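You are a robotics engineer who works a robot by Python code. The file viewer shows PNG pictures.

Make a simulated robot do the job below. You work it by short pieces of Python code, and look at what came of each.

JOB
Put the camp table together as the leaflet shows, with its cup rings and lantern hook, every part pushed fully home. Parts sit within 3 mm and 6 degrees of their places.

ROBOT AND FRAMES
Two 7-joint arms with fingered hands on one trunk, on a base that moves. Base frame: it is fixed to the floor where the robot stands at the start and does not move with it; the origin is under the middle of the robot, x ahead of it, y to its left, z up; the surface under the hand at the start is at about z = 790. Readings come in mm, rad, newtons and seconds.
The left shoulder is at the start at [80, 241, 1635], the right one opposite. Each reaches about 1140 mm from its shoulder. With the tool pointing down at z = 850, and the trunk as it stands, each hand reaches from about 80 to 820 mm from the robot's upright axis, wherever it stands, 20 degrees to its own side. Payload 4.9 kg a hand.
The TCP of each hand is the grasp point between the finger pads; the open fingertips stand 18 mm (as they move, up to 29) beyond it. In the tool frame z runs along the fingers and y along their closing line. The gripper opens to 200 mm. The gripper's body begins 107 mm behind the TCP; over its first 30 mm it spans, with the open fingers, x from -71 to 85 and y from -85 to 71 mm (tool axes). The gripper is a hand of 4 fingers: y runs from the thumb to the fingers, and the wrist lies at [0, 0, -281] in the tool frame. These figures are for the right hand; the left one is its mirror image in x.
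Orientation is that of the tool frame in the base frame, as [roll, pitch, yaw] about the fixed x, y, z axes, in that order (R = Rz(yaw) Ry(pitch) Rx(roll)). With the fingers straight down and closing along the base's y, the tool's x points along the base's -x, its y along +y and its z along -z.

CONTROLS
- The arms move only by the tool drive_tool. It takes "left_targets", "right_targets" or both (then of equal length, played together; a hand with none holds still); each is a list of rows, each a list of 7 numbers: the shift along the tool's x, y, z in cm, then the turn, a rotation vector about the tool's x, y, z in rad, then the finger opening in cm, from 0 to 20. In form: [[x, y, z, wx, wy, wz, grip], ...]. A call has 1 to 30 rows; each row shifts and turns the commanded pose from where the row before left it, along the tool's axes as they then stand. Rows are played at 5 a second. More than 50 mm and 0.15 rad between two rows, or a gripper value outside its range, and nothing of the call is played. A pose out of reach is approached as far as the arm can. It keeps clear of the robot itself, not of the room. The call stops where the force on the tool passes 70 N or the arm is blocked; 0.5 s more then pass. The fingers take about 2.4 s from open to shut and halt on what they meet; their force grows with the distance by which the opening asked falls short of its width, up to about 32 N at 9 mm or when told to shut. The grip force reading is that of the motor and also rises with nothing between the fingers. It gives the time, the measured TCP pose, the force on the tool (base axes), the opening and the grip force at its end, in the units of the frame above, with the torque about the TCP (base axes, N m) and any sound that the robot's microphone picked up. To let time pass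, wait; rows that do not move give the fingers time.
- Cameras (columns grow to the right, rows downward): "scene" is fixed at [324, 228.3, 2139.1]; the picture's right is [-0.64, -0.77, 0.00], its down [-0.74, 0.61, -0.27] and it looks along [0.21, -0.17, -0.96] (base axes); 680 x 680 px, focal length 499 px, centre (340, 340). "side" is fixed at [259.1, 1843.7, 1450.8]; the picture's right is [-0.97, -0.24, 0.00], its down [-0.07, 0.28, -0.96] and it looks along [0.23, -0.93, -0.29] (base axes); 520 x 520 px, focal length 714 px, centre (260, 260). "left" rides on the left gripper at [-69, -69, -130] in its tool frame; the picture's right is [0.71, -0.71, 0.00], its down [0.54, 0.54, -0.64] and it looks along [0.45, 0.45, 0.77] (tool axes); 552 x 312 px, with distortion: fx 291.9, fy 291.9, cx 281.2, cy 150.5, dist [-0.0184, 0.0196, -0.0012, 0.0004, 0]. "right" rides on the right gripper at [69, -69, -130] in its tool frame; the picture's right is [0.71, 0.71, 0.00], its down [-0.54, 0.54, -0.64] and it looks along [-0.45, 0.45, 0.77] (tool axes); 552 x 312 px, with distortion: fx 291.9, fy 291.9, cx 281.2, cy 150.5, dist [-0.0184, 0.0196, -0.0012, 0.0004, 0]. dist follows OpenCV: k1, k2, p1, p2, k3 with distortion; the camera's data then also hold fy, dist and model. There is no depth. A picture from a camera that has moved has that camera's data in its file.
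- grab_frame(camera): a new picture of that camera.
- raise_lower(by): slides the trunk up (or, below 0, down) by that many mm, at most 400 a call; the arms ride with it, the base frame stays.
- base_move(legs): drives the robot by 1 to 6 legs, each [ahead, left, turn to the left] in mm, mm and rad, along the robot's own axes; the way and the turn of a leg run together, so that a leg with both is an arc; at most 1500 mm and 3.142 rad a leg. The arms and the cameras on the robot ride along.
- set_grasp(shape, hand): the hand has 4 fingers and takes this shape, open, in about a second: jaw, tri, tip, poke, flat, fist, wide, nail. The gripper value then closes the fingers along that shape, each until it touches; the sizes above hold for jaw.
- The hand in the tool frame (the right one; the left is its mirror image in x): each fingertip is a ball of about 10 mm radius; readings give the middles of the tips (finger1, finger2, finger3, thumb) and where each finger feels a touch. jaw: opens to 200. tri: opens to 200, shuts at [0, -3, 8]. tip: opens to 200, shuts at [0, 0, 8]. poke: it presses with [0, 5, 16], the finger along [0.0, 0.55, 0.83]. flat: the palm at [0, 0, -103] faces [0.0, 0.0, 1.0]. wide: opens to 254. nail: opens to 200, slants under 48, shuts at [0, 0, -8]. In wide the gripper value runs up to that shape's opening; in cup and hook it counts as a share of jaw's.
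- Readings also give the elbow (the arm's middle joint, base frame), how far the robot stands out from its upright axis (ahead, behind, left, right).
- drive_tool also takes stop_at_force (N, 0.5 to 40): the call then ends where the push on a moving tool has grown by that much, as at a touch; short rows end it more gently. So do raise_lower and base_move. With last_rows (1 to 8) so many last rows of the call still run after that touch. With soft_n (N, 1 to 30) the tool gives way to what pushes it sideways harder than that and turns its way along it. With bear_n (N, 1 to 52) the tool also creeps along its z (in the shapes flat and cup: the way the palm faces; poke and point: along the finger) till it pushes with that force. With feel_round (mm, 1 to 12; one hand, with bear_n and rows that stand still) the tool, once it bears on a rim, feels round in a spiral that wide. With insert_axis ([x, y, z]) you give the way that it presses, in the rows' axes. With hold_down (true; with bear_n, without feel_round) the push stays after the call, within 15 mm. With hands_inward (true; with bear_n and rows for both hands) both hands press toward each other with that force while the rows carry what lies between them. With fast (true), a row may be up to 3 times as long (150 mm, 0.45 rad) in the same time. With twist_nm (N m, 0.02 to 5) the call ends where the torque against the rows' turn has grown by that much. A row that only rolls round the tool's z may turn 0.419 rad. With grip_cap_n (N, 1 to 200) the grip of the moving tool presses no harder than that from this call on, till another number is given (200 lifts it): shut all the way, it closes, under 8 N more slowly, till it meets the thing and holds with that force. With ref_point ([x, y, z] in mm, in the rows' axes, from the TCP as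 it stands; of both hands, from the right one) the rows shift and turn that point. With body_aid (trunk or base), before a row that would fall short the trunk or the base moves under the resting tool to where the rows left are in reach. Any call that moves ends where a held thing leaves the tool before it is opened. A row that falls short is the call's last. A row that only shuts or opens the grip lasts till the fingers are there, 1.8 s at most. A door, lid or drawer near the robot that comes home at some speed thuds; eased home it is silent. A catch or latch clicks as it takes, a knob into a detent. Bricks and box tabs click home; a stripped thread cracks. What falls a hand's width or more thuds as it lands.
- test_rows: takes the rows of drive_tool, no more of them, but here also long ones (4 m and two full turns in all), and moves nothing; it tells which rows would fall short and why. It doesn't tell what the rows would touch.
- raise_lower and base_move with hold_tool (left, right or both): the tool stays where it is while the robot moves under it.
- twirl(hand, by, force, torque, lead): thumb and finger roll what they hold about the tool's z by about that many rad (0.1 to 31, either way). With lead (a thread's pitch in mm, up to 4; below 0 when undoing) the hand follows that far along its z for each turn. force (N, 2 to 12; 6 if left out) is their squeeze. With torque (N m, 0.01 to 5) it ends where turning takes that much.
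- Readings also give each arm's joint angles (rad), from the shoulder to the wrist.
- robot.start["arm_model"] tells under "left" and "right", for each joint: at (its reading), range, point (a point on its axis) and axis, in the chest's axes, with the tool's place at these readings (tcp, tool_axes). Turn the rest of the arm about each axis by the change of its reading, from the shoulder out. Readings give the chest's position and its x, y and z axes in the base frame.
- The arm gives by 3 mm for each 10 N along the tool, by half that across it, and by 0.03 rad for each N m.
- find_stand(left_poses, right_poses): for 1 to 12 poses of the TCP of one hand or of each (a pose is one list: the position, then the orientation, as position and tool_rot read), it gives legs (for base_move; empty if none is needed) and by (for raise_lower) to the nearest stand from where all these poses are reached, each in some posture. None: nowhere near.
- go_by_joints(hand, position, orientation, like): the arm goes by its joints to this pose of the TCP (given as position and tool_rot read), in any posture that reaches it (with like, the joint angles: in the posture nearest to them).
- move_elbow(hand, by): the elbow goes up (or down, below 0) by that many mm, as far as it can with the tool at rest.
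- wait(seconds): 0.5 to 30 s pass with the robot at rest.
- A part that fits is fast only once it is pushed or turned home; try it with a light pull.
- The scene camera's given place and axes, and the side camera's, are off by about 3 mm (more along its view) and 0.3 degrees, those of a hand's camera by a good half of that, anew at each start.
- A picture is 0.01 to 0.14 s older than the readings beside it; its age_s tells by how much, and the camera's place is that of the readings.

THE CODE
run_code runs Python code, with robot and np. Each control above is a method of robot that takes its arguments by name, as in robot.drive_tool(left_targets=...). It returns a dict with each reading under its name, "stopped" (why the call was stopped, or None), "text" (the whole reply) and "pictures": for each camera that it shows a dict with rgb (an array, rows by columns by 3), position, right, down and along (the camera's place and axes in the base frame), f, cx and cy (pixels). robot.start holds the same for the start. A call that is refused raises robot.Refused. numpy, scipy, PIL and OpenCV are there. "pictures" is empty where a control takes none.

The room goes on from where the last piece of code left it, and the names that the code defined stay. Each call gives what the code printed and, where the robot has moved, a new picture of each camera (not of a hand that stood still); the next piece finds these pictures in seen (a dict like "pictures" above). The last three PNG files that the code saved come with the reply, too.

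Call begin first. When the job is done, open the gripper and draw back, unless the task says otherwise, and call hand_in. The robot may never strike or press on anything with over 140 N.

Request:
begin()

```text
The code runs in /workdir/runs/start0.
time: 0.0
left_position: [656.5, 370.0, 1091.5]
left_tool_rot: [3.14, -0.002, 3.141]
left_ft_force: [-0.4, 0.1, 0.0]
left_torque: [0.02, 0.01, 0.01]
left_gripper_width: 199.7
left_finger_force: 0.1
left_shape: jaw
left_fingertips: [[-110.3, 0.2, 7.7], [-0.1, 109.8, 9.4], [110.1, -0.4, 7.8], [-0.1, -109.2, 7.3]]
left_joint angles: [0.003, 0.372, 0.284, 1.662, -0.112, -2.016, 1.253]
left_elbow: [277.6, 251.3, 1233.3]
right_position: [625.8, -605.1, 1058.4]
right_tool_rot: [3.14, 0.0, -3.141]
right_ft_force: [0.4, -0.5, 0.3]
right_torque: [0.01, -0.02, -0.02]
right_gripper_width: 200.0
right_finger_force: 0.1
right_shape: jaw
right_fingertips: [[108.9, -0.2, 7.7], [-0.2, 109.3, 8.0], [-109.7, -0.5, 7.5], [0.3, -109.7, 8.2]]
right_joint angles: [1.248, 0.731, -1.129, 1.391, 0.656, -1.716, -1.702]
right_elbow: [213.6, -525.6, 1310.9]
trunk travel left (down, up): [-653.0, 187.0]
robot x, y, heading: [-2.9, -0.7, -0.003]
stands out: [777.0, 300.0, 490.0, 726.0]
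chest position: [5.7, -2.3, 1635.3]
chest axes: [[1.0, 0.0, -0.004], [0.0, 1.0, 0.0013], [0.004, -0.0013, 1.0]]
at 0 s; pictures: scene, right, left, side
```

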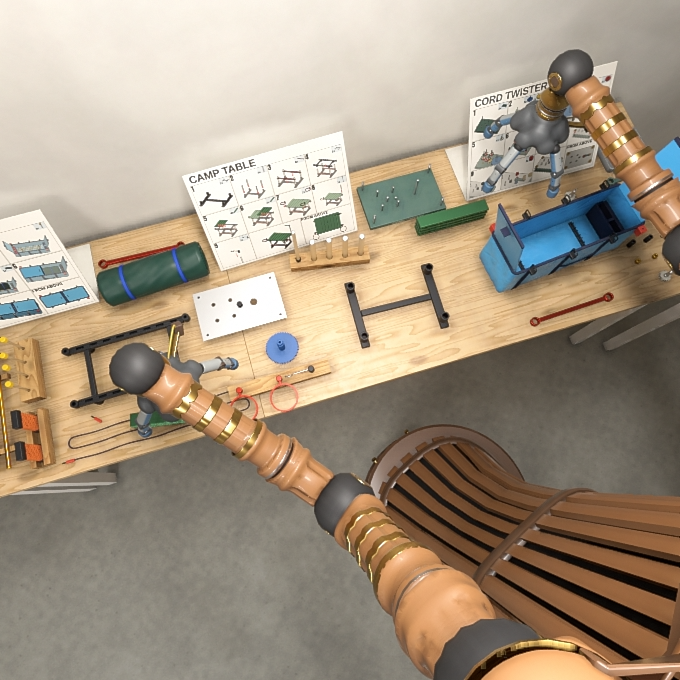

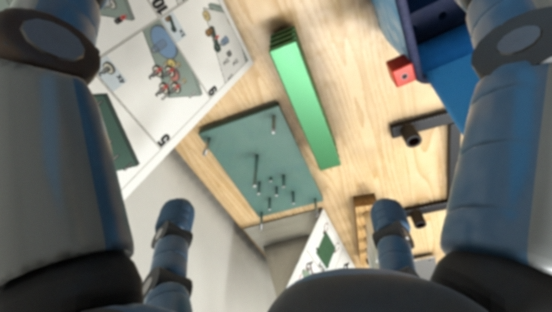

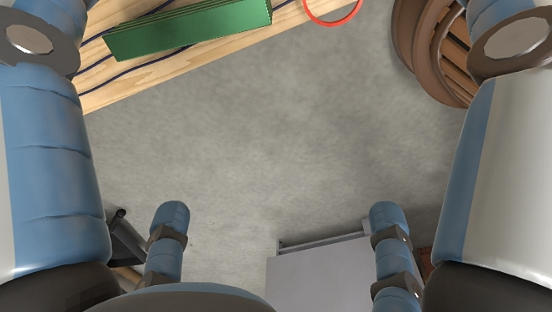

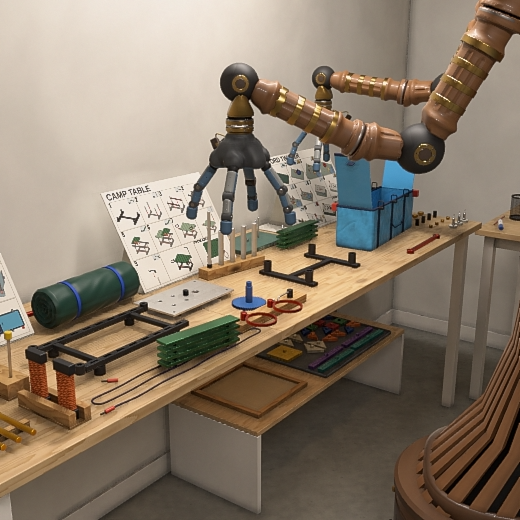

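```python
import numpy as np, cv2, json
from PIL import Image
S=robot.start
print(S.keys())
for k,v in S['pictures'].items():
    print(k,{kk:(vv if kk!='rgb' else vv.shape) for kk,vv in v.items()})
print(S['arm_model'])
def crop(p,x0,y0,x1,y1,s,name):
    im=Image.fromarray(np.asarray(p['rgb']).astype(np.uint8)).crop((x0,y0,x1,y1))
    im=im.resize((int((x1-x0)*s),int((y1-y0)*s)),Image.LANCZOS); im.save(name)
crop(S['pictures']['scene'],170,120,380,280,5,'a.png')
crop(S['pictures']['scene'],0,220,480,480,3,'b.png')
crop(S['pictures']['side'],0,150,400,450,3,'c.png')
```

```text
dict_keys(['stopped', 'text', 'time', 'left_position', 'left_tool_rot', 'left_ft_force', 'left_torque', 'left_gripper_width', 'left_finger_force', 'left_shape', 'left_fingertips', 'left_joint angles', 'left_elbow', 'right_position', 'right_tool_rot', 'right_ft_force', 'right_torque', 'right_gripper_width', 'right_finger_force', 'right_shape', 'right_fingertips', 'right_joint angles', 'right_elbow', 'trunk travel left (down, up)', 'robot x, y, heading', 'stands out', 'chest position', 'chest axes', 'pictures', 'arm_model'])
scene {'position': array([ 324. ,  228.3, 2139.1]), 'right': array([-0.6354, -0.7722,  0.    ]), 'down': array([-0.7437,  0.612 , -0.269 ]), 'along': array([ 0.2077, -0.1709, -0.9631]), 'f': 499.2, 'cx': 340.0, 'cy': 340.0, 'age_s': 0.084, 'rgb': (680, 680, 3)}
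right {'position': array([ 556.1, -673.5, 1188.3]), 'right': array([-0.7069,  0.7074,  0.001 ]), 'down': array([0.5416, 0.5404, 0.644 ]), 'along': array([ 0.4551,  0.4557, -0.7651]), 'f': 291.9, 'cx': 281.2, 'cy': 150.5, 'fy': 291.9, 'dist': array([-0.0184,  0.0196, -0.0012,  0.0004,  0.    ]), 'model': 'radial', 'age_s': 0.024, 'rgb': (312, 552, 3)}
left {'position': array([ 724.3,  301.2, 1221.7]), 'right': array([-0.7067, -0.7075, -0.    ]), 'down': array([-0.5414,  0.5407,  0.6439]), 'along': array([-0.4555,  0.4551, -0.7651]), 'f': 291.9, 'cx': 281.2, 'cy': 150.5, 'fy': 291.9, 'dist': array([-0.0184,  0.0196, -0.0012,  0.0004,  0.    ]), 'model': 'radial', 'age_s': 0.037, 'rgb': (312, 552, 3)}
side {'position': array([ 259.1, 1843.7, 1450.8]), 'right': array([-0.9715, -0.2371,  0.    ]), 'down': array([-0.0692,  0.2834, -0.9565]), 'along': array([ 0.2268, -0.9292, -0.2917]), 'f': 714.3, 'cx': 260.0, 'cy': 260.0, 'age_s': 0.1, 'rgb': (520, 520, 3)}
{'left': {'at': [0.00401, 0.37176, 0.28431, 1.66243, -0.11188, -2.01533, 1.25227], 'range': [[-1.8675, 1.8675], [-1.15192, 2.16421], [-2.56563, 2.56563], [0.03491, 2.56563], [-2.86234, 2.86234], [-2.00713, 2.00713], [-3.00197, 3.00197]], 'point': [[73.1, 243.3, 110.4], [73.5, 243.1, 0.1], [122.7, 243.1, -124.7], [274.5, 255.0, -401.3], [405.9, 293.5, -380.8], [645.7, 373.0, -258.6], [646.2, 372.9, -328.6]], 'axis': [[-0.004, 0.0013, 1.0], [0.0041, -1.0, 0.0013], [-0.367, -0.0002, 0.9302], [0.2648, -0.9587, 0.1042], [-0.8544, -0.2833, -0.4355], [0.313, -0.9497, 0.0037], [-0.0069, 0.0017, 1.0]], 'slides': [False, False, False, False, False, False, False], 'tcp': [647.7, 372.6, -539.3], 'tool_axes': [[-1.0, 0.0, -0.0069], [0.0001, 1.0, -0.0017], [0.0069, -0.0017, -1.0]]}, 'right': {'at': [1.24861, 0.73059, -1.12853, 1.39103,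 0.65572, -1.71601, -1.70152], 'range': [[-1.8675, 1.8675], [-1.15192, 2.16421], [-2.56563, 2.56563], [0.03491, 2.56563], [-2.86234, 2.86234], [-2.00713, 2.00713], [-3.00197, 3.00197]], 'point': [[73.1, -238.6, 111.1], [73.5, -238.8, 0.8], [102.3, -323.8, -98.9], [208.9, -522.9, -319.6], [340.0, -565.6, -331.9], [615.1, -601.8, -289.3], [615.6, -601.9, -359.3]], 'axis': [[0.004, -0.0013, -1.0], [-0.9485, -0.3167, -0.0033], [0.2143, -0.6339, -0.7431], [-0.1952, -0.7733, 0.6033], [0.98, -0.1289, 0.1519], [-0.1305, -0.9914, 0.0008], [0.0071, -0.0017, -1.0]], 'slides': [False, False, False, False, False, False, False], 'tcp': [617.1, -602.3, -570.0], 'tool_axes': [[-1.0, 0.0002, -0.0071], [0.0002, 1.0, -0.0017], [0.0071, -0.0017, -1.0]]}}
at 0 s; pictures: a.png, b.png, c.png
```

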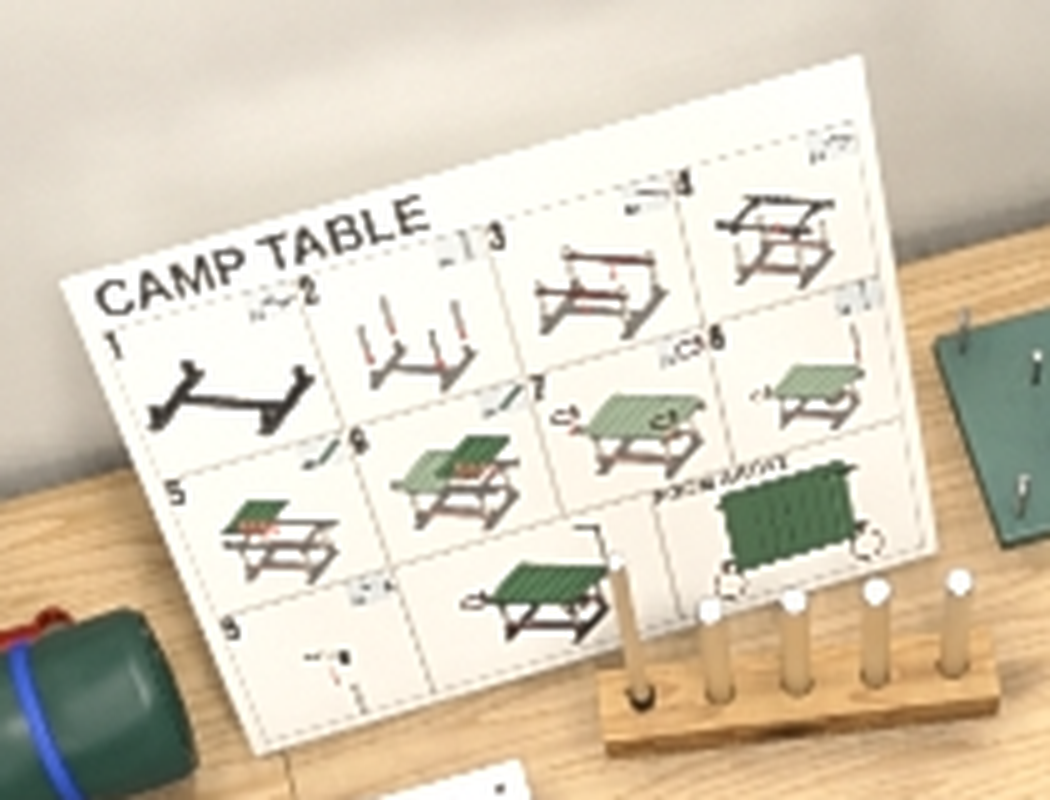

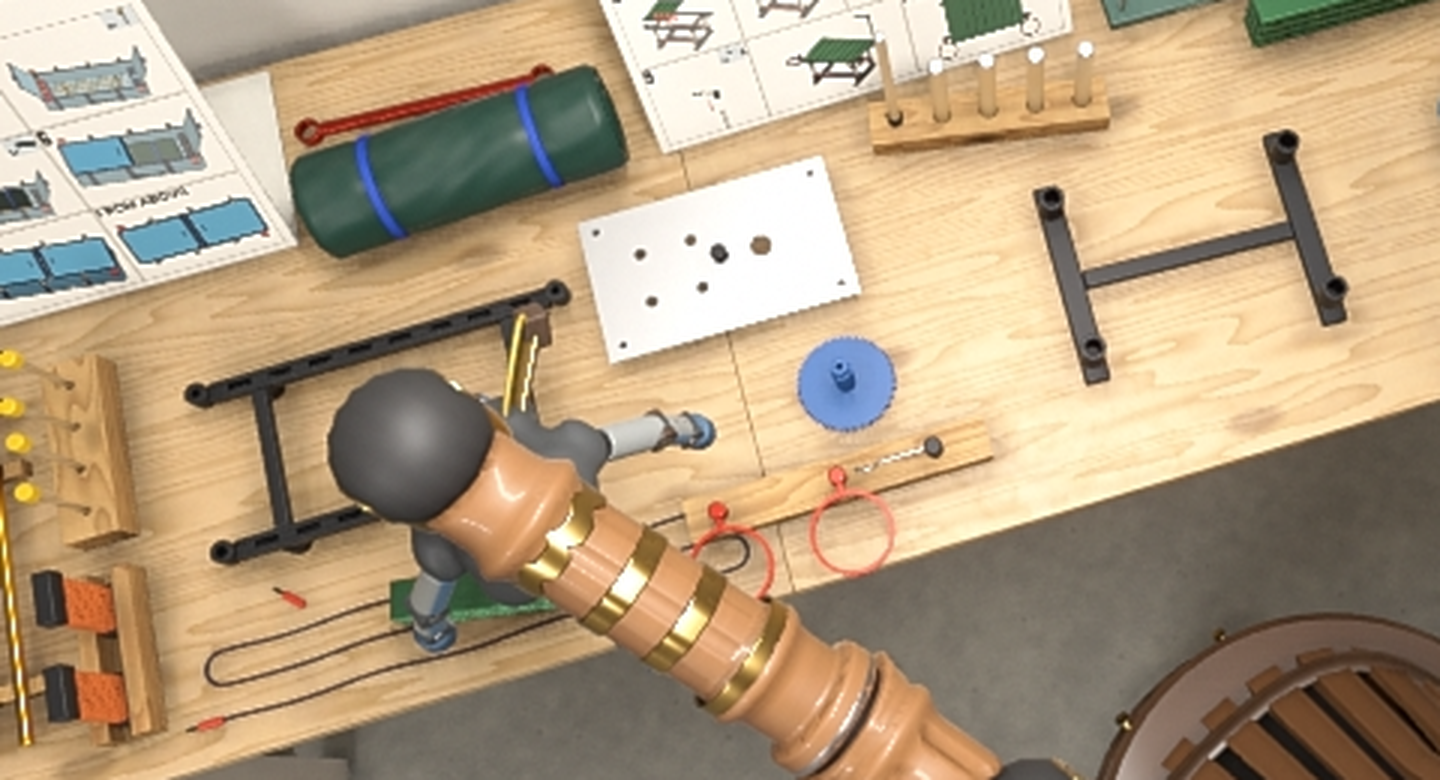

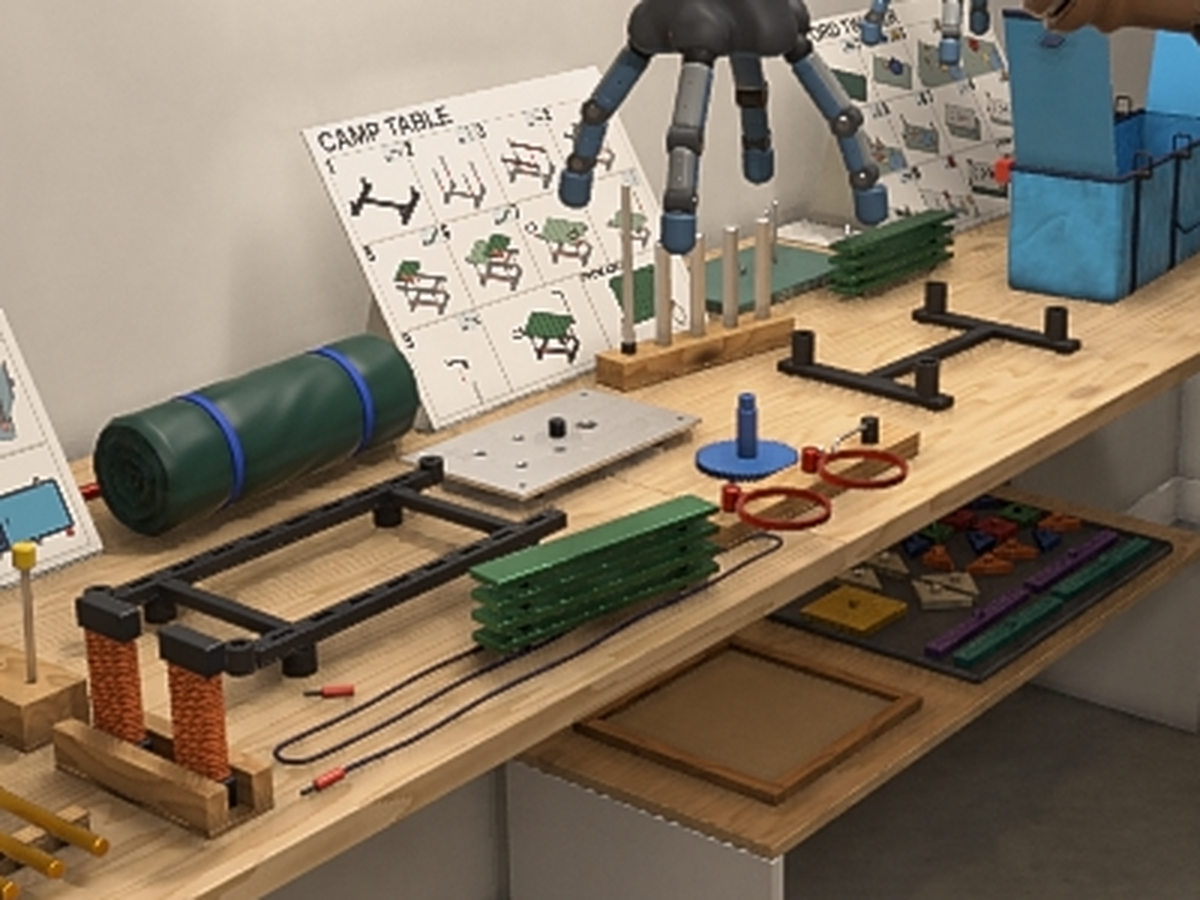

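```python
from scipy.spatial.transform import Rotation as Rot
np.set_printoptions(precision=2,suppress=True,linewidth=160)
def ray(p,u,v):
    if 'dist' in p:
        K=np.array([[p['f'],0,p['cx']],[0,p['fy'],p['cy']],[0,0,1]])
        x,y=cv2.undistortPoints(np.array([[[u,v]]],float),K,np.array(p['dist']))[0,0]
    else:
        x=(u-p['cx'])/p['f']; y=(v-p['cy'])/p['f']
    d=np.array(p['right'])*x+np.array(p['down'])*y+np.array(p['along'])
    return np.array(p['position'],float),d/np.linalg.norm(d)
def onz(p,u,v,z):
    o,d=ray(p,u,v); return o+d*(z-o[2])/d[2]
def proj(p,P):
    P=np.atleast_2d(np.array(P,float))-np.array(p['position'])
    c=np.stack([P@p['right'],P@p['down'],P@p['along']],1)
    x=c[:,0]/c[:,2];y=c[:,1]/c[:,2]
    if 'dist' in p:
        k1,k2,p1,p2,k3=p['dist'];r2=x*x+y*y;f=1+k1*r2+k2*r2*r2+k3*r2**3
        x,y=x*f+2*p1*x*y+p2*(r2+2*x*x),y*f+p1*(r2+2*y*y)+2*p2*x*y
    return np.stack([x*p['f']+p['cx'],y*p.get('fy',p['f'])+p['cy']],1)
def tri(obs):
    A=np.zeros((3,3));b=np.zeros(3);rs=[ray(*o) for o in obs]
    for o,d in rs:
        M=np.eye(3)-np.outer(d,d);A+=M;b+=M@o
    X=np.linalg.solve(A,b)
    return X,[float(np.linalg.norm(np.cross(X-o,d))) for o,d in rs]
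sc=S['pictures']['scene'];sd=S['pictures']['side']
def b(u,v): return (sc,u/3-.5,220+v/3-.5)
def c(u,v): return (sd,u/3-.5,150+v/3-.5)
print('base sock1',tri([b(1050,198),c(803,335)]))
print('base sock2',tri([b(1093,349),c(928,360)]))
print('base sock3',tri([b(1287,142),c(936,285)]))
print('base sock4',tri([b(1335,287),c(1057,310)]))
print('leg',tri([b(1085,48),c(764,219)]),tri([b(1036,54),c(731,229)]))
print('pole',tri([b(881,40),c(626,186)]))
print('hook',tri([b(933,446),c(870,419)]))
print('ring',tri([b(837,474),c(812,450)]),tri([b(717,510),c(731,487)]))
print('leaf',tri([(sc,170+62/5-.5,120+279/5-.5),c(304,130)]),tri([(sc,170+862/5-.5,120+55/5-.5),c(597,66)]),tri([(sc,170+258/5-.5,120+753/5-.5),c(435,430)]))
print('frame',tri([b(557,292),c(431,459)]))
for uv in [(0,497),(264,418),(480,356),(660,300),(100,243),(440,150)]:
    print(uv,onz(sc,*uv,790))
for n,uv in dict(brace1a=(534,322),brace1b=(609,297),brace2a=(103,264),brace2b=(181,244),slatA=(452,215),slatB=(160,418),frameA=(66,351),frameB=(75,403)).items():
    print(n,onz(sc,*uv,800))
```

```text
base sock1 (array([ 715.02, -125.33,  830.07]), [2.868859787459407, 2.8688597874594604])
base sock2 (array([577.4 , -60.36, 834.72]), [4.149124319581299, 4.149124319581409])
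base sock3 (array([ 617.1 , -334.64,  830.59]), [3.9605149694913813, 3.960514969491391])
base sock4 (array([ 481.23, -271.66,  830.61]), [3.3407524393372485, 3.3407524393372072])
leg (array([ 778.06, -216.82,  922.07]), [2.3947070862863313, 2.3947070862860484]) (array([ 802.88, -180.13,  918.98]), [2.6367089663915615, 2.636708966391545])
pole (array([873.38, -64.27, 984.71]), [4.597422308233143, 4.597422308233222])
hook (array([599.59, 107.37, 831.01]), [3.722624359969063, 3.7226243599689335])
ring (array([633.67, 188.96, 828.42]), [2.8907005950735494, 2.890700595073637]) (array([676.11, 290.85, 829.11]), [3.7408188076089264, 3.740818807608556])
leaf (array([1140.18,   69.52, 1053.  ]), [2.843230186009576, 2.843230186009797]) (array([ 988.49, -322.2 , 1052.33]), [2.7647717870439443, 2.7647717870441477]) (array([1002.02,  123.12,  791.75]), [3.365048733620003, 3.3650487336197443])
frame (array([935.36, 284.91, 827.17]), [4.748322848013953, 4.74832284801417])
(0, 497) [847.53 933.32 790.  ]
(264, 418) [576.65 285.06 790.  ]
(480, 356) [ 331.87 -282.4   790.  ]
(660, 300) [ 123.38 -796.1   790.  ]
(100, 243) [1298.15  348.91  790.  ]
(440, 150) [ 893.72 -647.13  790.  ]
brace1a [ 306.56 -464.23  800.  ]
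brace1b [ 223.37 -683.11  800.  ]
brace2a [1228.09  377.2   800.  ]
brace2b [1136.69  165.65  800.  ]
slatA [ 699.78 -515.29  800.  ]
slatB [751.13 498.97 800.  ]
frameA [1070.32  596.48  800.  ]
frameB [929.92 653.05 800.  ]
at 0 s; pictures: none, as the robot has not moved
```

```python
from scipy.spatial.transform import Slerp
TH=-0.396
U=np.array([np.cos(TH),np.sin(TH),0]);V=np.array([-np.sin(TH),np.cos(TH),0]);Z=np.array([0,0,1.])
TB=np.stack([U,V,Z],1)
def W(u,v,z): return TB@np.array([u,v,z],float)
def T(p): return TB.T@np.array(p,float)
st=dict(S)
GR={'left':20.,'right':20.}
def upd(r):
    for k,v in r.items():
        if k not in('pictures',): st[k]=v
    return r
def pose(h): return np.array(st[h+'_position'],float),Rot.from_euler('xyz',st[h+'_tool_rot']).as_matrix()
def mkrows(p0,R0,p1,R1,g0,g1,step=40,astep=0.12,nmin=1):
    w=Rot.from_matrix(R0.T@R1).as_rotvec()
    n=int(max(nmin,np.ceil(np.linalg.norm(p1-p0)/step),np.ceil(np.linalg.norm(w)/astep)))
    rows=[];R=R0.copy();dR=Rot.from_rotvec(w/n).as_matrix()
    for i in range(n):
        d=R.T@((p1-p0)/n)/10
        rows.append([*map(float,d),*map(float,w/n),float(g1)]);R=R@dR
    return rows
def show(h,r=None):
    p,R=pose(h)
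    print(h,'t',st['time'],'uvz',T(p),'z-axis',np.round(T(R[:,2]),3).tolist(),'y-axis',np.round(T(R[:,1]),3).tolist(),'F',T(st[h+'_ft_force']),'M',T(st[h+'_torque']),'w',st[h+'_gripper_width'],'gf',st[h+'_finger_force'],'STOP:' if st['stopped'] else '',st['stopped'] or '')
    for l in st['text'].split('\n'):
        k=l.split(':')[0]
        if any(s in l.lower() for s in('sound','click','thud','heard','short','felt','sank')): print('   ',l)
def drive(h,rows,**kw):
    r=None
    for i in range(0,len(rows),30):
        r=upd(robot.drive_tool(**{h+'_targets':rows[i:i+30]},**kw))
        if r['stopped']: break
    return r
def move(h,p1=None,R1=None,g=None,step=40,astep=0.12,q=False,**kw):
    p0,R0=pose(h)
    p1=p0 if p1 is None else np.array(p1,float);R1=R0 if R1 is None else R1
    if g is not None: GR[h]=g
    r=drive(h,mkrows(p0,R0,p1,R1,GR[h],GR[h],step,astep),**kw)
    if not q or r['stopped']: show(h)
    return r
def Rdown(yaw):
    # tool pointing down; tool y along table V turned by yaw
    y=-np.sin(yaw)*U+np.cos(yaw)*V; z=-Z; return np.stack([np.cross(y,z),y,z],1)
r=upd(robot.raise_lower(by=120));print(r['text'])
r=upd(robot.base_move(legs=[[0,0,TH]]));print(r['text'])
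```

```text
time: 2.0
left_position: [657.1, 369.3, 1212.0]
left_tool_rot: [3.14, -0.003, 3.141]
left_ft_force: [0.8, 0.8, 0.3]
left_torque: [0.0, 0.0, 0.02]
left_gripper_width: 199.7
left_finger_force: 0.0
left_shape: jaw
left_fingertips: [[-110.3, 0.2, 7.7], [-0.1, 109.8, 9.4], [110.1, -0.4, 7.8], [-0.1, -109.2, 7.3]]
left_joint angles: [0.005, 0.372, 0.281, 1.663, -0.112, -2.018, 1.253]
left_elbow: [281.9, 254.2, 1351.8]
right_position: [626.3, -605.2, 1175.8]
right_tool_rot: [3.14, -0.002, -3.141]
right_ft_force: [-0.7, -0.3, 0.7]
right_torque: [0.01, -0.01, 0.0]
right_gripper_width: 200.0
right_finger_force: 0.0
right_shape: jaw
right_fingertips: [[108.9, -0.2, 7.7], [-0.2, 109.3, 8.0], [-109.7, -0.5, 7.5], [0.3, -109.7, 8.2]]
right_joint angles: [1.25, 0.731, -1.129, 1.391, 0.658, -1.716, -1.702]
right_elbow: [213.1, -525.5, 1432.0]
trunk travel left (down, up): [-773.0, 67.0]
robot x, y, heading: [-2.9, -0.7, -0.003]
stands out: [778.0, 300.0, 490.0, 726.0]
chest position: [7.3, -2.1, 1755.0]
chest axes: [[1.0, 0.0, -0.0041], [0.0, 1.0, 0.0013], [0.0041, -0.0013, 1.0]]
time: 3.8
left_position: [750.5, 84.4, 1209.9]
left_tool_rot: [3.139, -0.003, 2.739]
left_ft_force: [-0.8, 0.2, 0.8]
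left_torque: [-0.02, -0.02, 0.01]
left_gripper_width: 199.7
left_finger_force: 0.0
left_shape: jaw
left_fingertips: [[-110.3, 0.2, 7.7], [-0.1, 109.8, 9.4], [110.1, -0.4, 7.8], [-0.1, -109.2, 7.3]]
left_joint angles: [0.007, 0.372, 0.281, 1.663, -0.113, -2.018, 1.253]
left_elbow: [357.4, 127.2, 1350.1]
right_position: [339.8, -800.7, 1177.9]
right_tool_rot: [3.14, -0.002, 2.741]
right_ft_force: [-0.1, -0.2, 0.5]
right_torque: [-0.01, 0.01, -0.02]
right_gripper_width: 200.0
right_finger_force: 0.0
right_shape: jaw
right_fingertips: [[108.9, -0.2, 7.7], [-0.2, 109.3, 8.0], [-109.7, -0.5, 7.5], [0.3, -109.7, 8.2]]
right_joint angles: [1.25, 0.731, -1.129, 1.395, 0.658, -1.719, -1.7]
right_elbow: [-7.9, -566.1, 1433.3]
trunk travel left (down, up): [-772.0, 68.0]
robot x, y, heading: [4.1, 2.9, -0.401]
stands out: [778.0, 300.0, 492.0, 725.0]
chest position: [6.2, -3.6, 1753.0]
chest axes: [[0.9204, -0.3909, -0.0043], [0.3909, 0.9204, 0.0006], [0.0037, -0.0022, 1.0]]
at 4 s; pictures: scene, right, left, side
```

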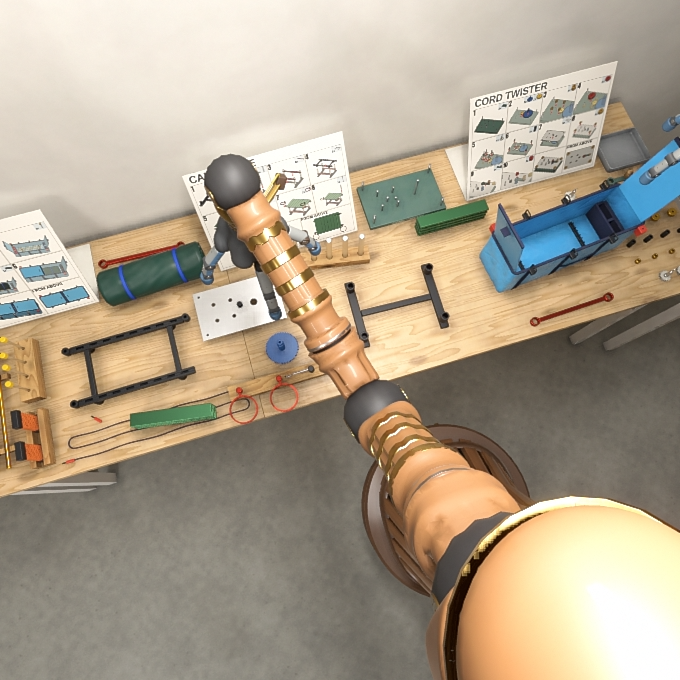

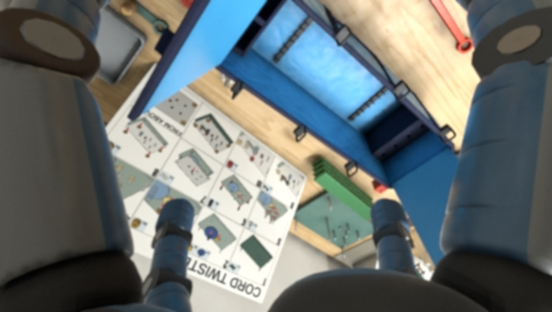

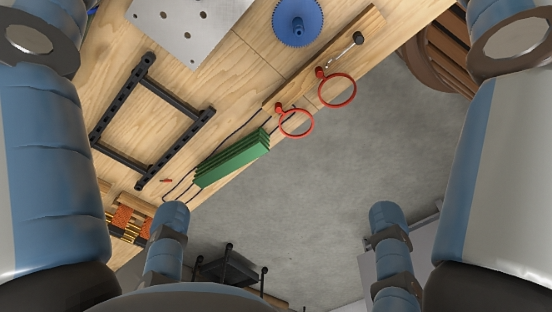

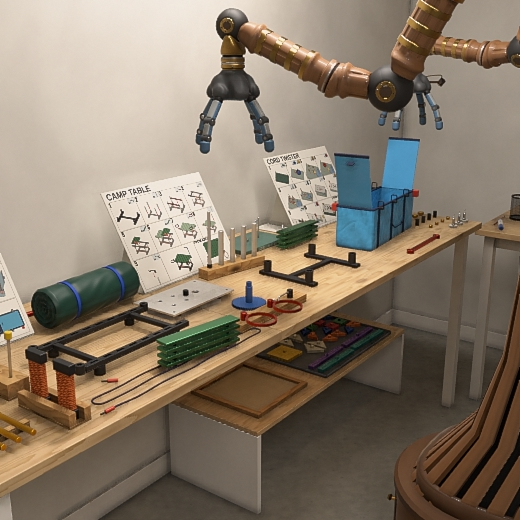

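```python
CAMP={'left':np.array([-69,-69,-130.]),'right':np.array([69,-69,-130.])}
def camaxes(h):
    p=S['pictures'][h];R=Rot.from_euler('xyz',S[h+'_tool_rot']).as_matrix()
    return R.T@np.stack([p['right'],p['down'],p['along']],1)
CAMR={h:camaxes(h) for h in('left','right')}
for h in CAMR:
    u_,s_,v_=np.linalg.svd(CAMR[h]);CAMR[h]=u_@v_
def campose(h,target,dist,az,el):
    # camera looks at target (uvz) from dist, heading az (0=+U), el = angle below horizontal
    hd=np.cos(az)*U+np.sin(az)*V
    a=np.cos(el)*hd-np.sin(el)*Z
    dn=np.sin(el)*hd+np.cos(el)*Z
    Rc=np.stack([np.cross(dn,a),dn,a],1)
    R=Rc@CAMR[h].T
    cp=W(*target)-dist*a
    return cp-R@CAMP[h],R
def tips(p,R,w=110):
    return np.array([T(p+R@np.array(t)) for t in([w,0,18],[0,w,18],[-w,0,18],[0,-w,18])])
def grab(c):
    r=robot.grab_frame(camera=c);return r['pictures'][c]
def rect(p,O,ex,ey,w,h,s,name=None):
    # resample the plane O+ex*x+ey*y
    xs,ys=np.meshgrid((np.arange(int(w*s))+.5)/s,(np.arange(int(h*s))+.5)/s)
    P=O+xs.reshape(-1,1)*ex+ys.reshape(-1,1)*ey
    uv=proj(p,P).astype(np.float32).reshape(*xs.shape,2)
    im=cv2.remap(np.asarray(p['rgb']).astype(np.uint8),uv[...,0],uv[...,1],cv2.INTER_CUBIC)
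    if name: Image.fromarray(im).save(name)
    return im
def big(p,name,s=3,flip=False):
    im=Image.fromarray(np.asarray(p['rgb']).astype(np.uint8));im=im.resize((im.width*s,im.height*s),Image.LANCZOS)
    (im.rotate(180) if flip else im).save(name)
p,R=campose('left',(975,290,975),320,0,np.radians(42))
print(T(p),tips(p,R))
move('left',W(660,290,1200),Rdown(-np.radians(135)))
move('left',p,R)
LTL=np.array([1140.18,69.52,1053.]);LTR=np.array([988.49,-322.2,1052.33]);LBL=np.array([1002.02,123.12,791.75])
lex=(LTR-LTL)/np.linalg.norm(LTR-LTL);ley=(LBL-LTL)/np.linalg.norm(LBL-LTL)
pl=grab('left');rect(pl,LTL-10*lex-10*ley,lex,ley,440,320,3.5,'a.png');
```

```text
[ 852.04  289.93 1074.09] [[ 931.67  367.63 1067.22]
 [ 931.5   212.07 1067.14]
 [ 777.47  212.25 1045.32]
 [ 777.64  367.81 1045.4 ]]
left t 8.2 uvz [ 657.96  287.66 1201.5 ] z-axis [0.004, 0.003, -1.0] y-axis [0.709, -0.705, 0.001] F [-0.21  0.24 -0.3 ] M [-0.01 -0.   -0.03] w 199.7 gf 0.2  
left t 10.5 uvz [ 853.09  290.44 1073.5 ] z-axis [0.136, -0.005, -0.991] y-axis [0.698, -0.709, 0.099] F [ 0.1 -0.5  0.2] M [-0.02  0.03  0.02] w 199.7 gf 0.1
at 10 s; pictures: scene, left, side, a.png
```

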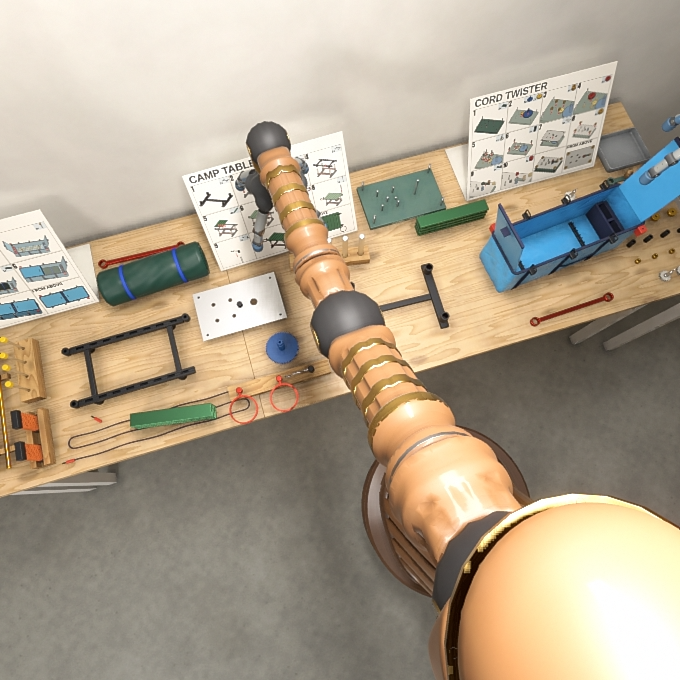

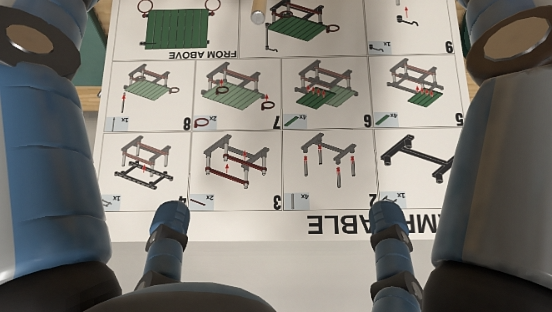

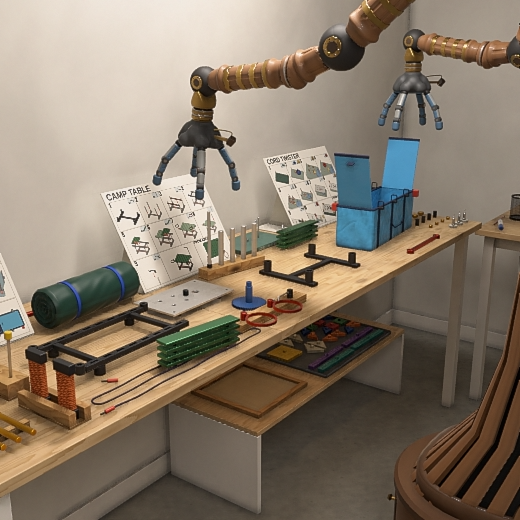

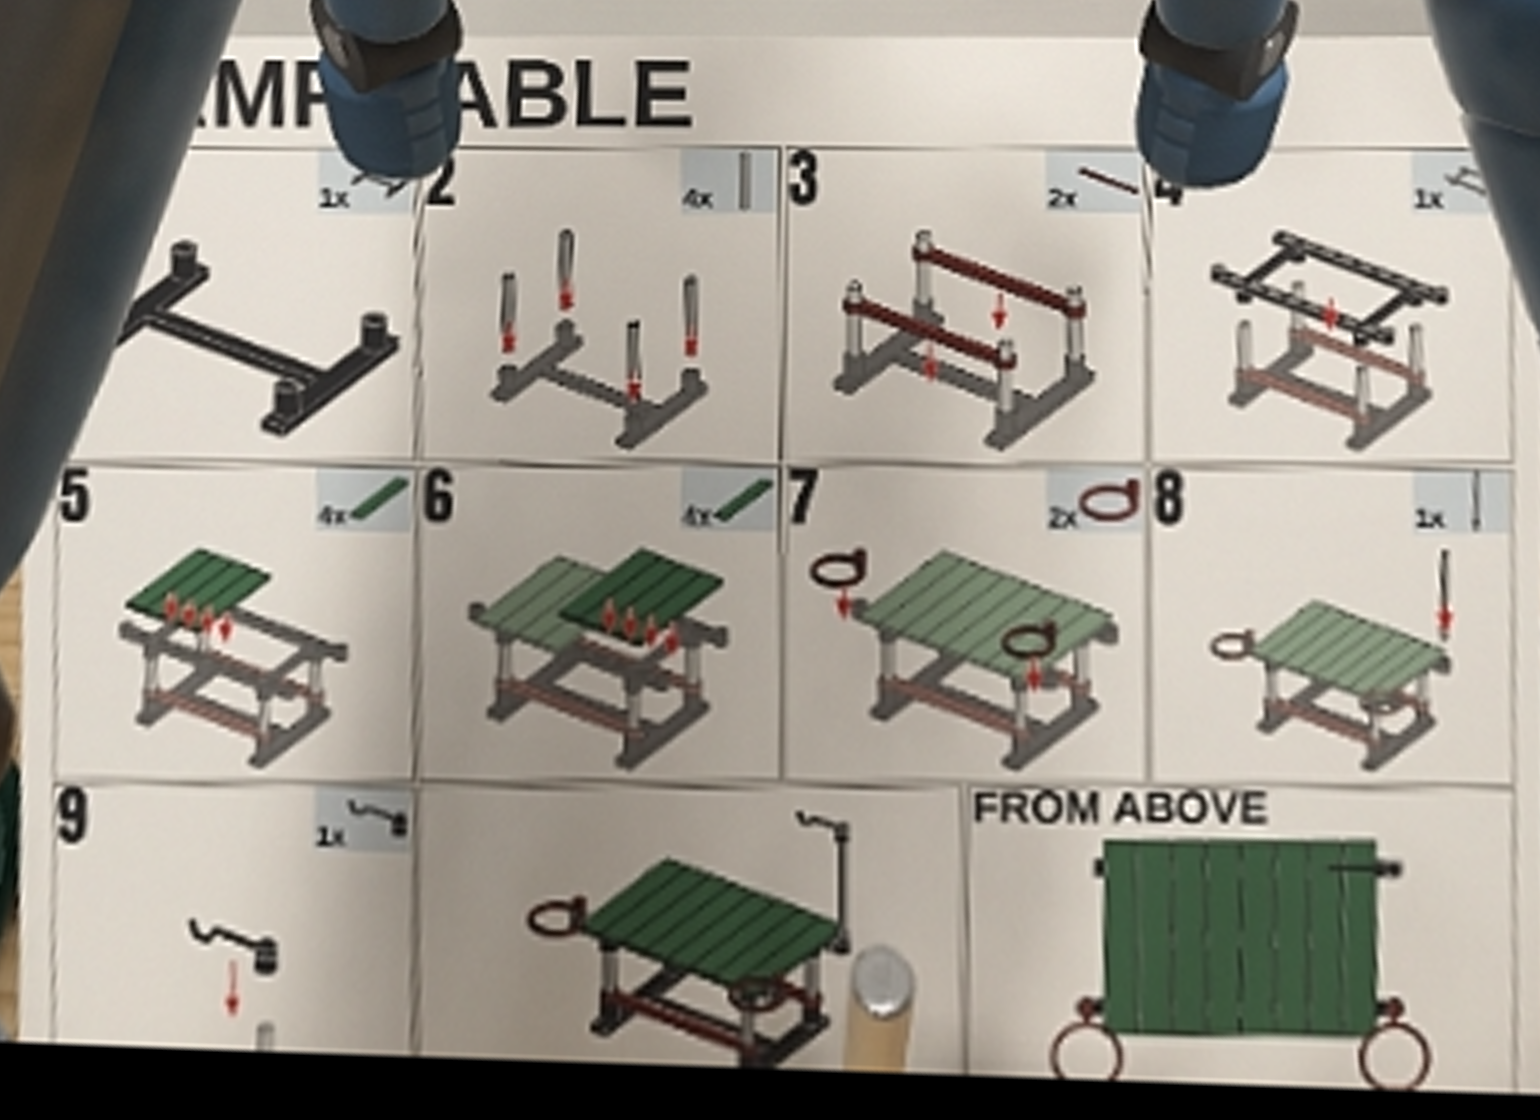

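```python
def look(h,target,dist,az,el,**kw):
    p,R=campose(h,target,dist,np.radians(az),np.radians(el))
    move(h,p,R,**kw); return grab(h)
p,R=campose('left',(935,200,900),300,0,np.radians(60));print(T(p),tips(p,R))
pl=look('left',(945,200,915),320,0,60)
rect(pl,LTL+110*lex+100*ley,lex,ley,320,200,4.5,'a.png');
```

```text
[ 858.68  199.93 1014.92] [[ 932.29  277.63  983.78]
 [ 932.1   122.07  983.76]
 [ 778.87  122.25 1010.6 ]
 [ 779.06  277.81 1010.62]]
left t 11.9 uvz [ 858.28  263.24 1062.3 ] z-axis [0.035, -0.001, -0.999] y-axis [0.707, -0.707, 0.026] F [-0.52  0.21  0.  ] M [ 0.04  0.02 -0.02] w 199.7 gf 0.0  
    left hand out of reach, approached as far as the arm can: row 2 (row 2: the arm is stretched; short by 32.0 mm and 0.105 rad)
at 12 s; pictures: scene, left, side, a.png
```

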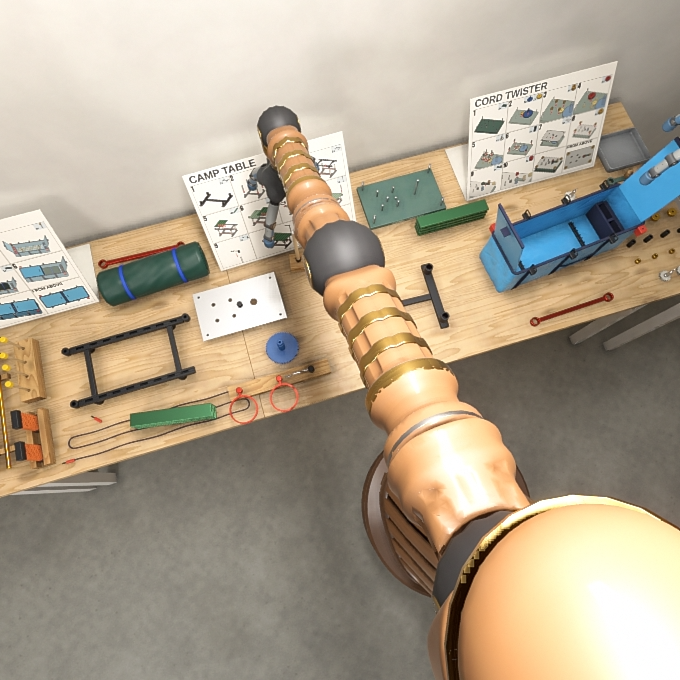

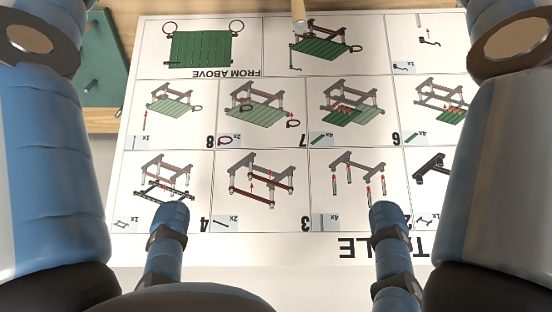

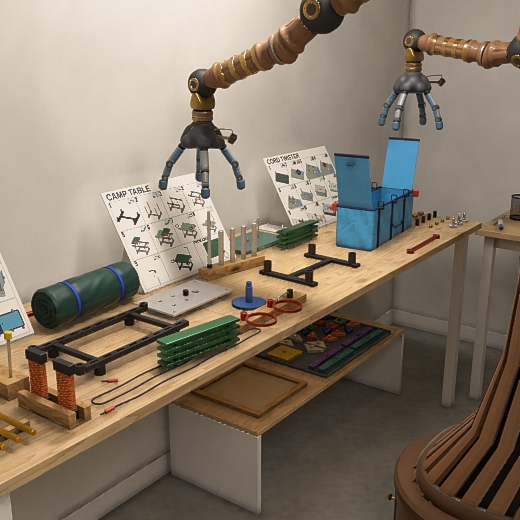

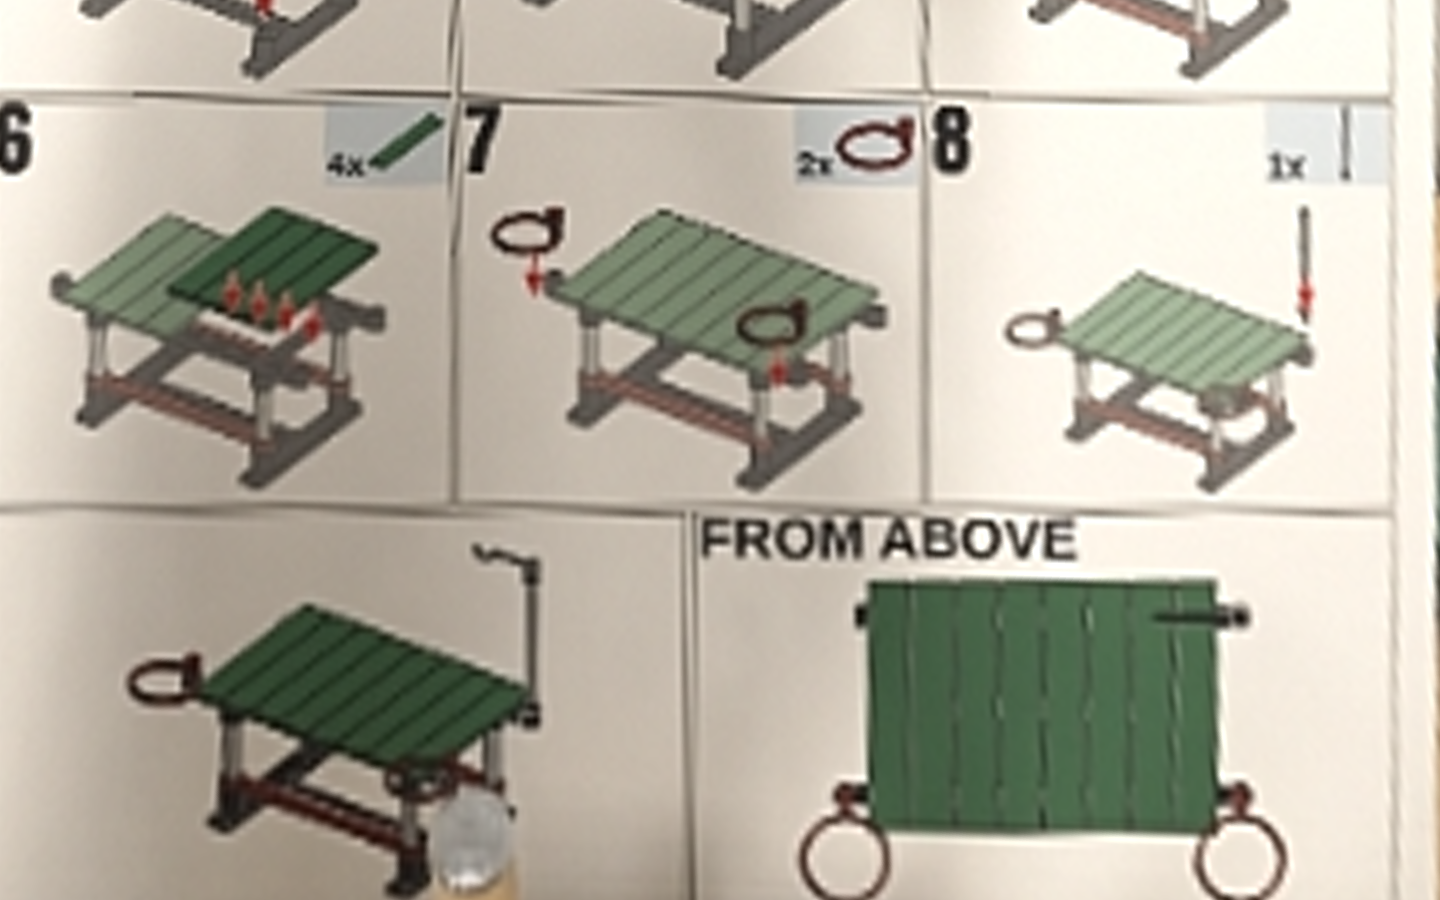

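```python
def move(h,p1=None,R1=None,g=None,step=40,astep=0.12,q=False,check=True,**kw):
    p0,R0=pose(h)
    p1=p0 if p1 is None else np.array(p1,float);R1=R0 if R1 is None else R1
    if g is not None: GR[h]=g
    rows=mkrows(p0,R0,p1,R1,GR[h],GR[h],step,astep)
    if check and (np.linalg.norm(p1-p0)>15 or np.linalg.norm(Rot.from_matrix(R0.T@R1).as_rotvec())>0.1):
        t=robot.test_rows(**{h+'_targets':mkrows(p0,R0,p1,R1,GR[h],GR[h],max(step,50),max(astep,0.15))[:30]})
        global lasttest; lasttest=t
        if 'short' in t['text'] and 'no row' not in t['text'].lower():
            raise RuntimeError(t['text'])
    r=drive(h,rows,**kw)
    if not q or r['stopped']: show(h)
    return r
t=robot.test_rows(left_targets=[[0,0,-3,0,0,0,20]]);print(t)
t=robot.test_rows(left_targets=[[0,0,30,0,0,0,20]]);print(t)
```

```text
{'stopped': None, 'text': 'every row is in reach\nleft fingertips at the last pose, as now bent (base frame): [[785.0, -129.0, 1085.0], [928.0, -189.0, 1090.0], [988.0, -45.0, 1090.0], [845.0, 15.0, 1084.0]]', 'every row is in reach': '', 'left fingertips at the last pose, as now bent (base frame)': [[785.0, -129.0, 1085.0], [928.0, -189.0, 1090.0], [988.0, -45.0, 1090.0], [845.0, 15.0, 1084.0]], 'pictures': {}}
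{'stopped': None, 'text': 'left hand would fall short: row 1 (row 1: the arm is stretched; short by 297.0 mm and 0.0 rad; the last pose is in reach with the trunk moved by -350.0 mm; with body_aid the robot looks for a place from which the rows are in reach)\nleft fingertips at the last pose, as now bent (base frame): [[796.0, -134.0, 755.0], [939.0, -194.0, 760.0], [999.0, -50.0, 760.0], [856.0, 10.0, 755.0]]', 'left hand would fall short': 'row 1 (row 1: the arm is stretched; short by 297.0 mm and 0.0 rad; the last pose is in reach with the trunk moved by -350.0 mm; with body_aid the robot looks for a place from which the rows are in reach)', 'left fingertips at the last pose, as now bent (base frame)': [[796.0, -134.0, 755.0], [939.0, -194.0, 760.0], [999.0, -50.0, 760.0], [856.0, 10.0, 755.0]], 'pictures': {}}
at 12 s; pictures: scene, side
```

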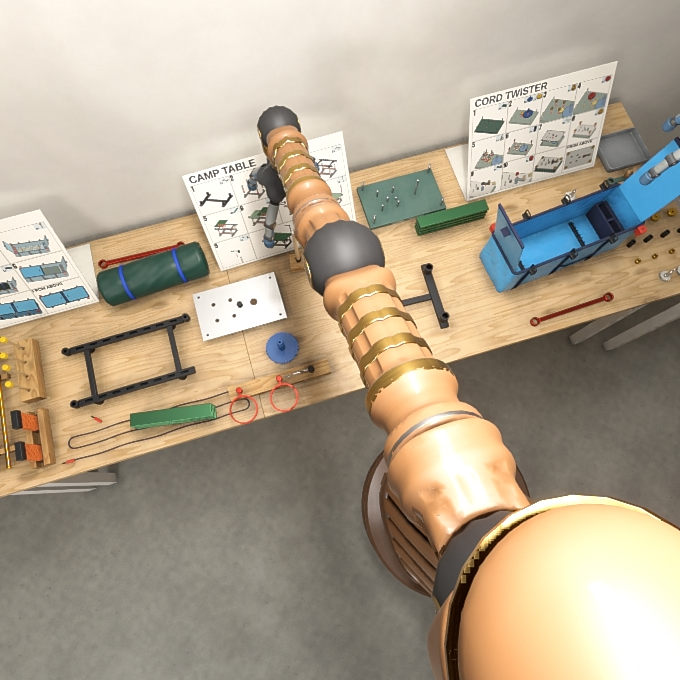

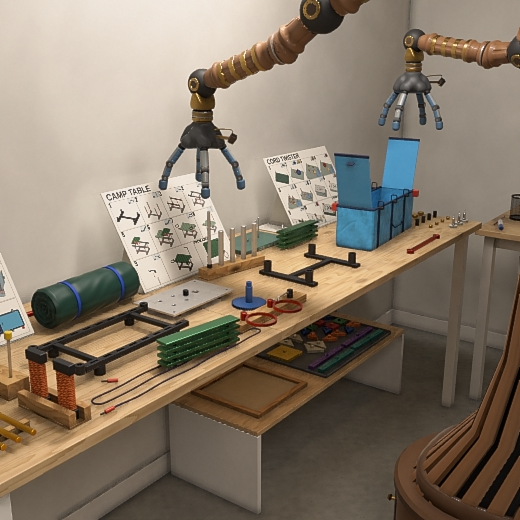

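```python
def move(h,p1=None,R1=None,g=None,step=40,astep=0.12,q=False,check=True,**kw):
    p0,R0=pose(h)
    p1=p0 if p1 is None else np.array(p1,float);R1=R0 if R1 is None else R1
    if g is not None: GR[h]=g
    rows=mkrows(p0,R0,p1,R1,GR[h],GR[h],step,astep)
    if check and (np.linalg.norm(p1-p0)>15 or np.linalg.norm(Rot.from_matrix(R0.T@R1).as_rotvec())>0.1):
        t=robot.test_rows(**{h+'_targets':mkrows(p0,R0,p1,R1,GR[h],GR[h],max(step,50),max(astep,0.15))[:30]})
        if 'every row is in reach' not in t['text']: raise RuntimeError(t['text'])
    r=drive(h,rows,**kw)
    if not q or r['stopped']: show(h)
    return r
move('left',W(650,230,1250),Rdown(np.radians(-135)))
move('left',W(620,200,1280),Rdown(np.radians(-45)))
move('left',W(620,200,1280),Rdown(np.radians(45)))
move('right',W(270,-560,1290))
r=upd(robot.raise_lower(by=-200));show('left');show('right')
print(st['left_joint angles'],st['right_joint angles'])
p,R=campose('left',(610,50,820),330,np.radians(180),np.radians(90));print(T(p),tips(p,R))
```

```text
left t 16.4 uvz [ 645.51  229.56 1253.7 ] z-axis [0.005, 0.004, -1.0] y-axis [0.708, -0.707, 0.001] F [-1.18 -0.28 -0.5 ] M [ 0.02 -0.   -0.02] w 199.7 gf 0.1  
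left t 19.5 uvz [ 617.58  198.37 1280.2 ] z-axis [-0.006, -0.002, -1.0] y-axis [0.702, 0.712, -0.006] F [ 0.94 -0.69  0.3 ] M [ 0.02 -0.01  0.01] w 199.7 gf 0.1  
left t 22.7 uvz [ 620.84  200.93 1278.9 ] z-axis [0.009, -0.002, -1.0] y-axis [-0.685, 0.729, -0.008] F [-0.19 -0.84 -0.9 ] M [-0.   -0.02  0.  ] w 199.7 gf 0.1  
right t 27.3 uvz [ 270.76 -557.4  1290.2 ] z-axis [0.004, 0.002, -1.0] y-axis [0.006, 1.0, 0.002] F [ 0.4  0.6 -0.3] M [-0.01 -0.04 -0.02] w 200.0 gf 0.2  
left t 30.3 uvz [ 622.08  201.34 1078.8 ] z-axis [0.01, -0.0, -1.0] y-axis [-0.681, 0.732, -0.007] F [ 0.18 -0.68 -0.2 ] M [ 0.01 -0.01 -0.02] w 199.7 gf 0.0  
right t 30.3 uvz [ 270.78 -556.41 1090.  ] z-axis [-0.002, 0.001, -1.0] y-axis [0.006, 1.0, 0.001] F [ 0.36 -0.61  0.  ] M [ 0.01 -0.04  0.01] w 200.0 gf 0.1  
[0.846, 0.66, -1.251, 1.894, 0.698, -2.009, 3.004] [1.862, 1.84, -2.297, 2.347, 1.225, -0.873, -1.061]
[618.63  50.07 987.68] [[ 570.46  -27.63  923.91]
 [ 570.63  127.93  923.99]
 [ 689.91  127.75 1023.85]
 [ 689.74  -27.81 1023.77]]
at 30 s; pictures: scene, right, left, side
```

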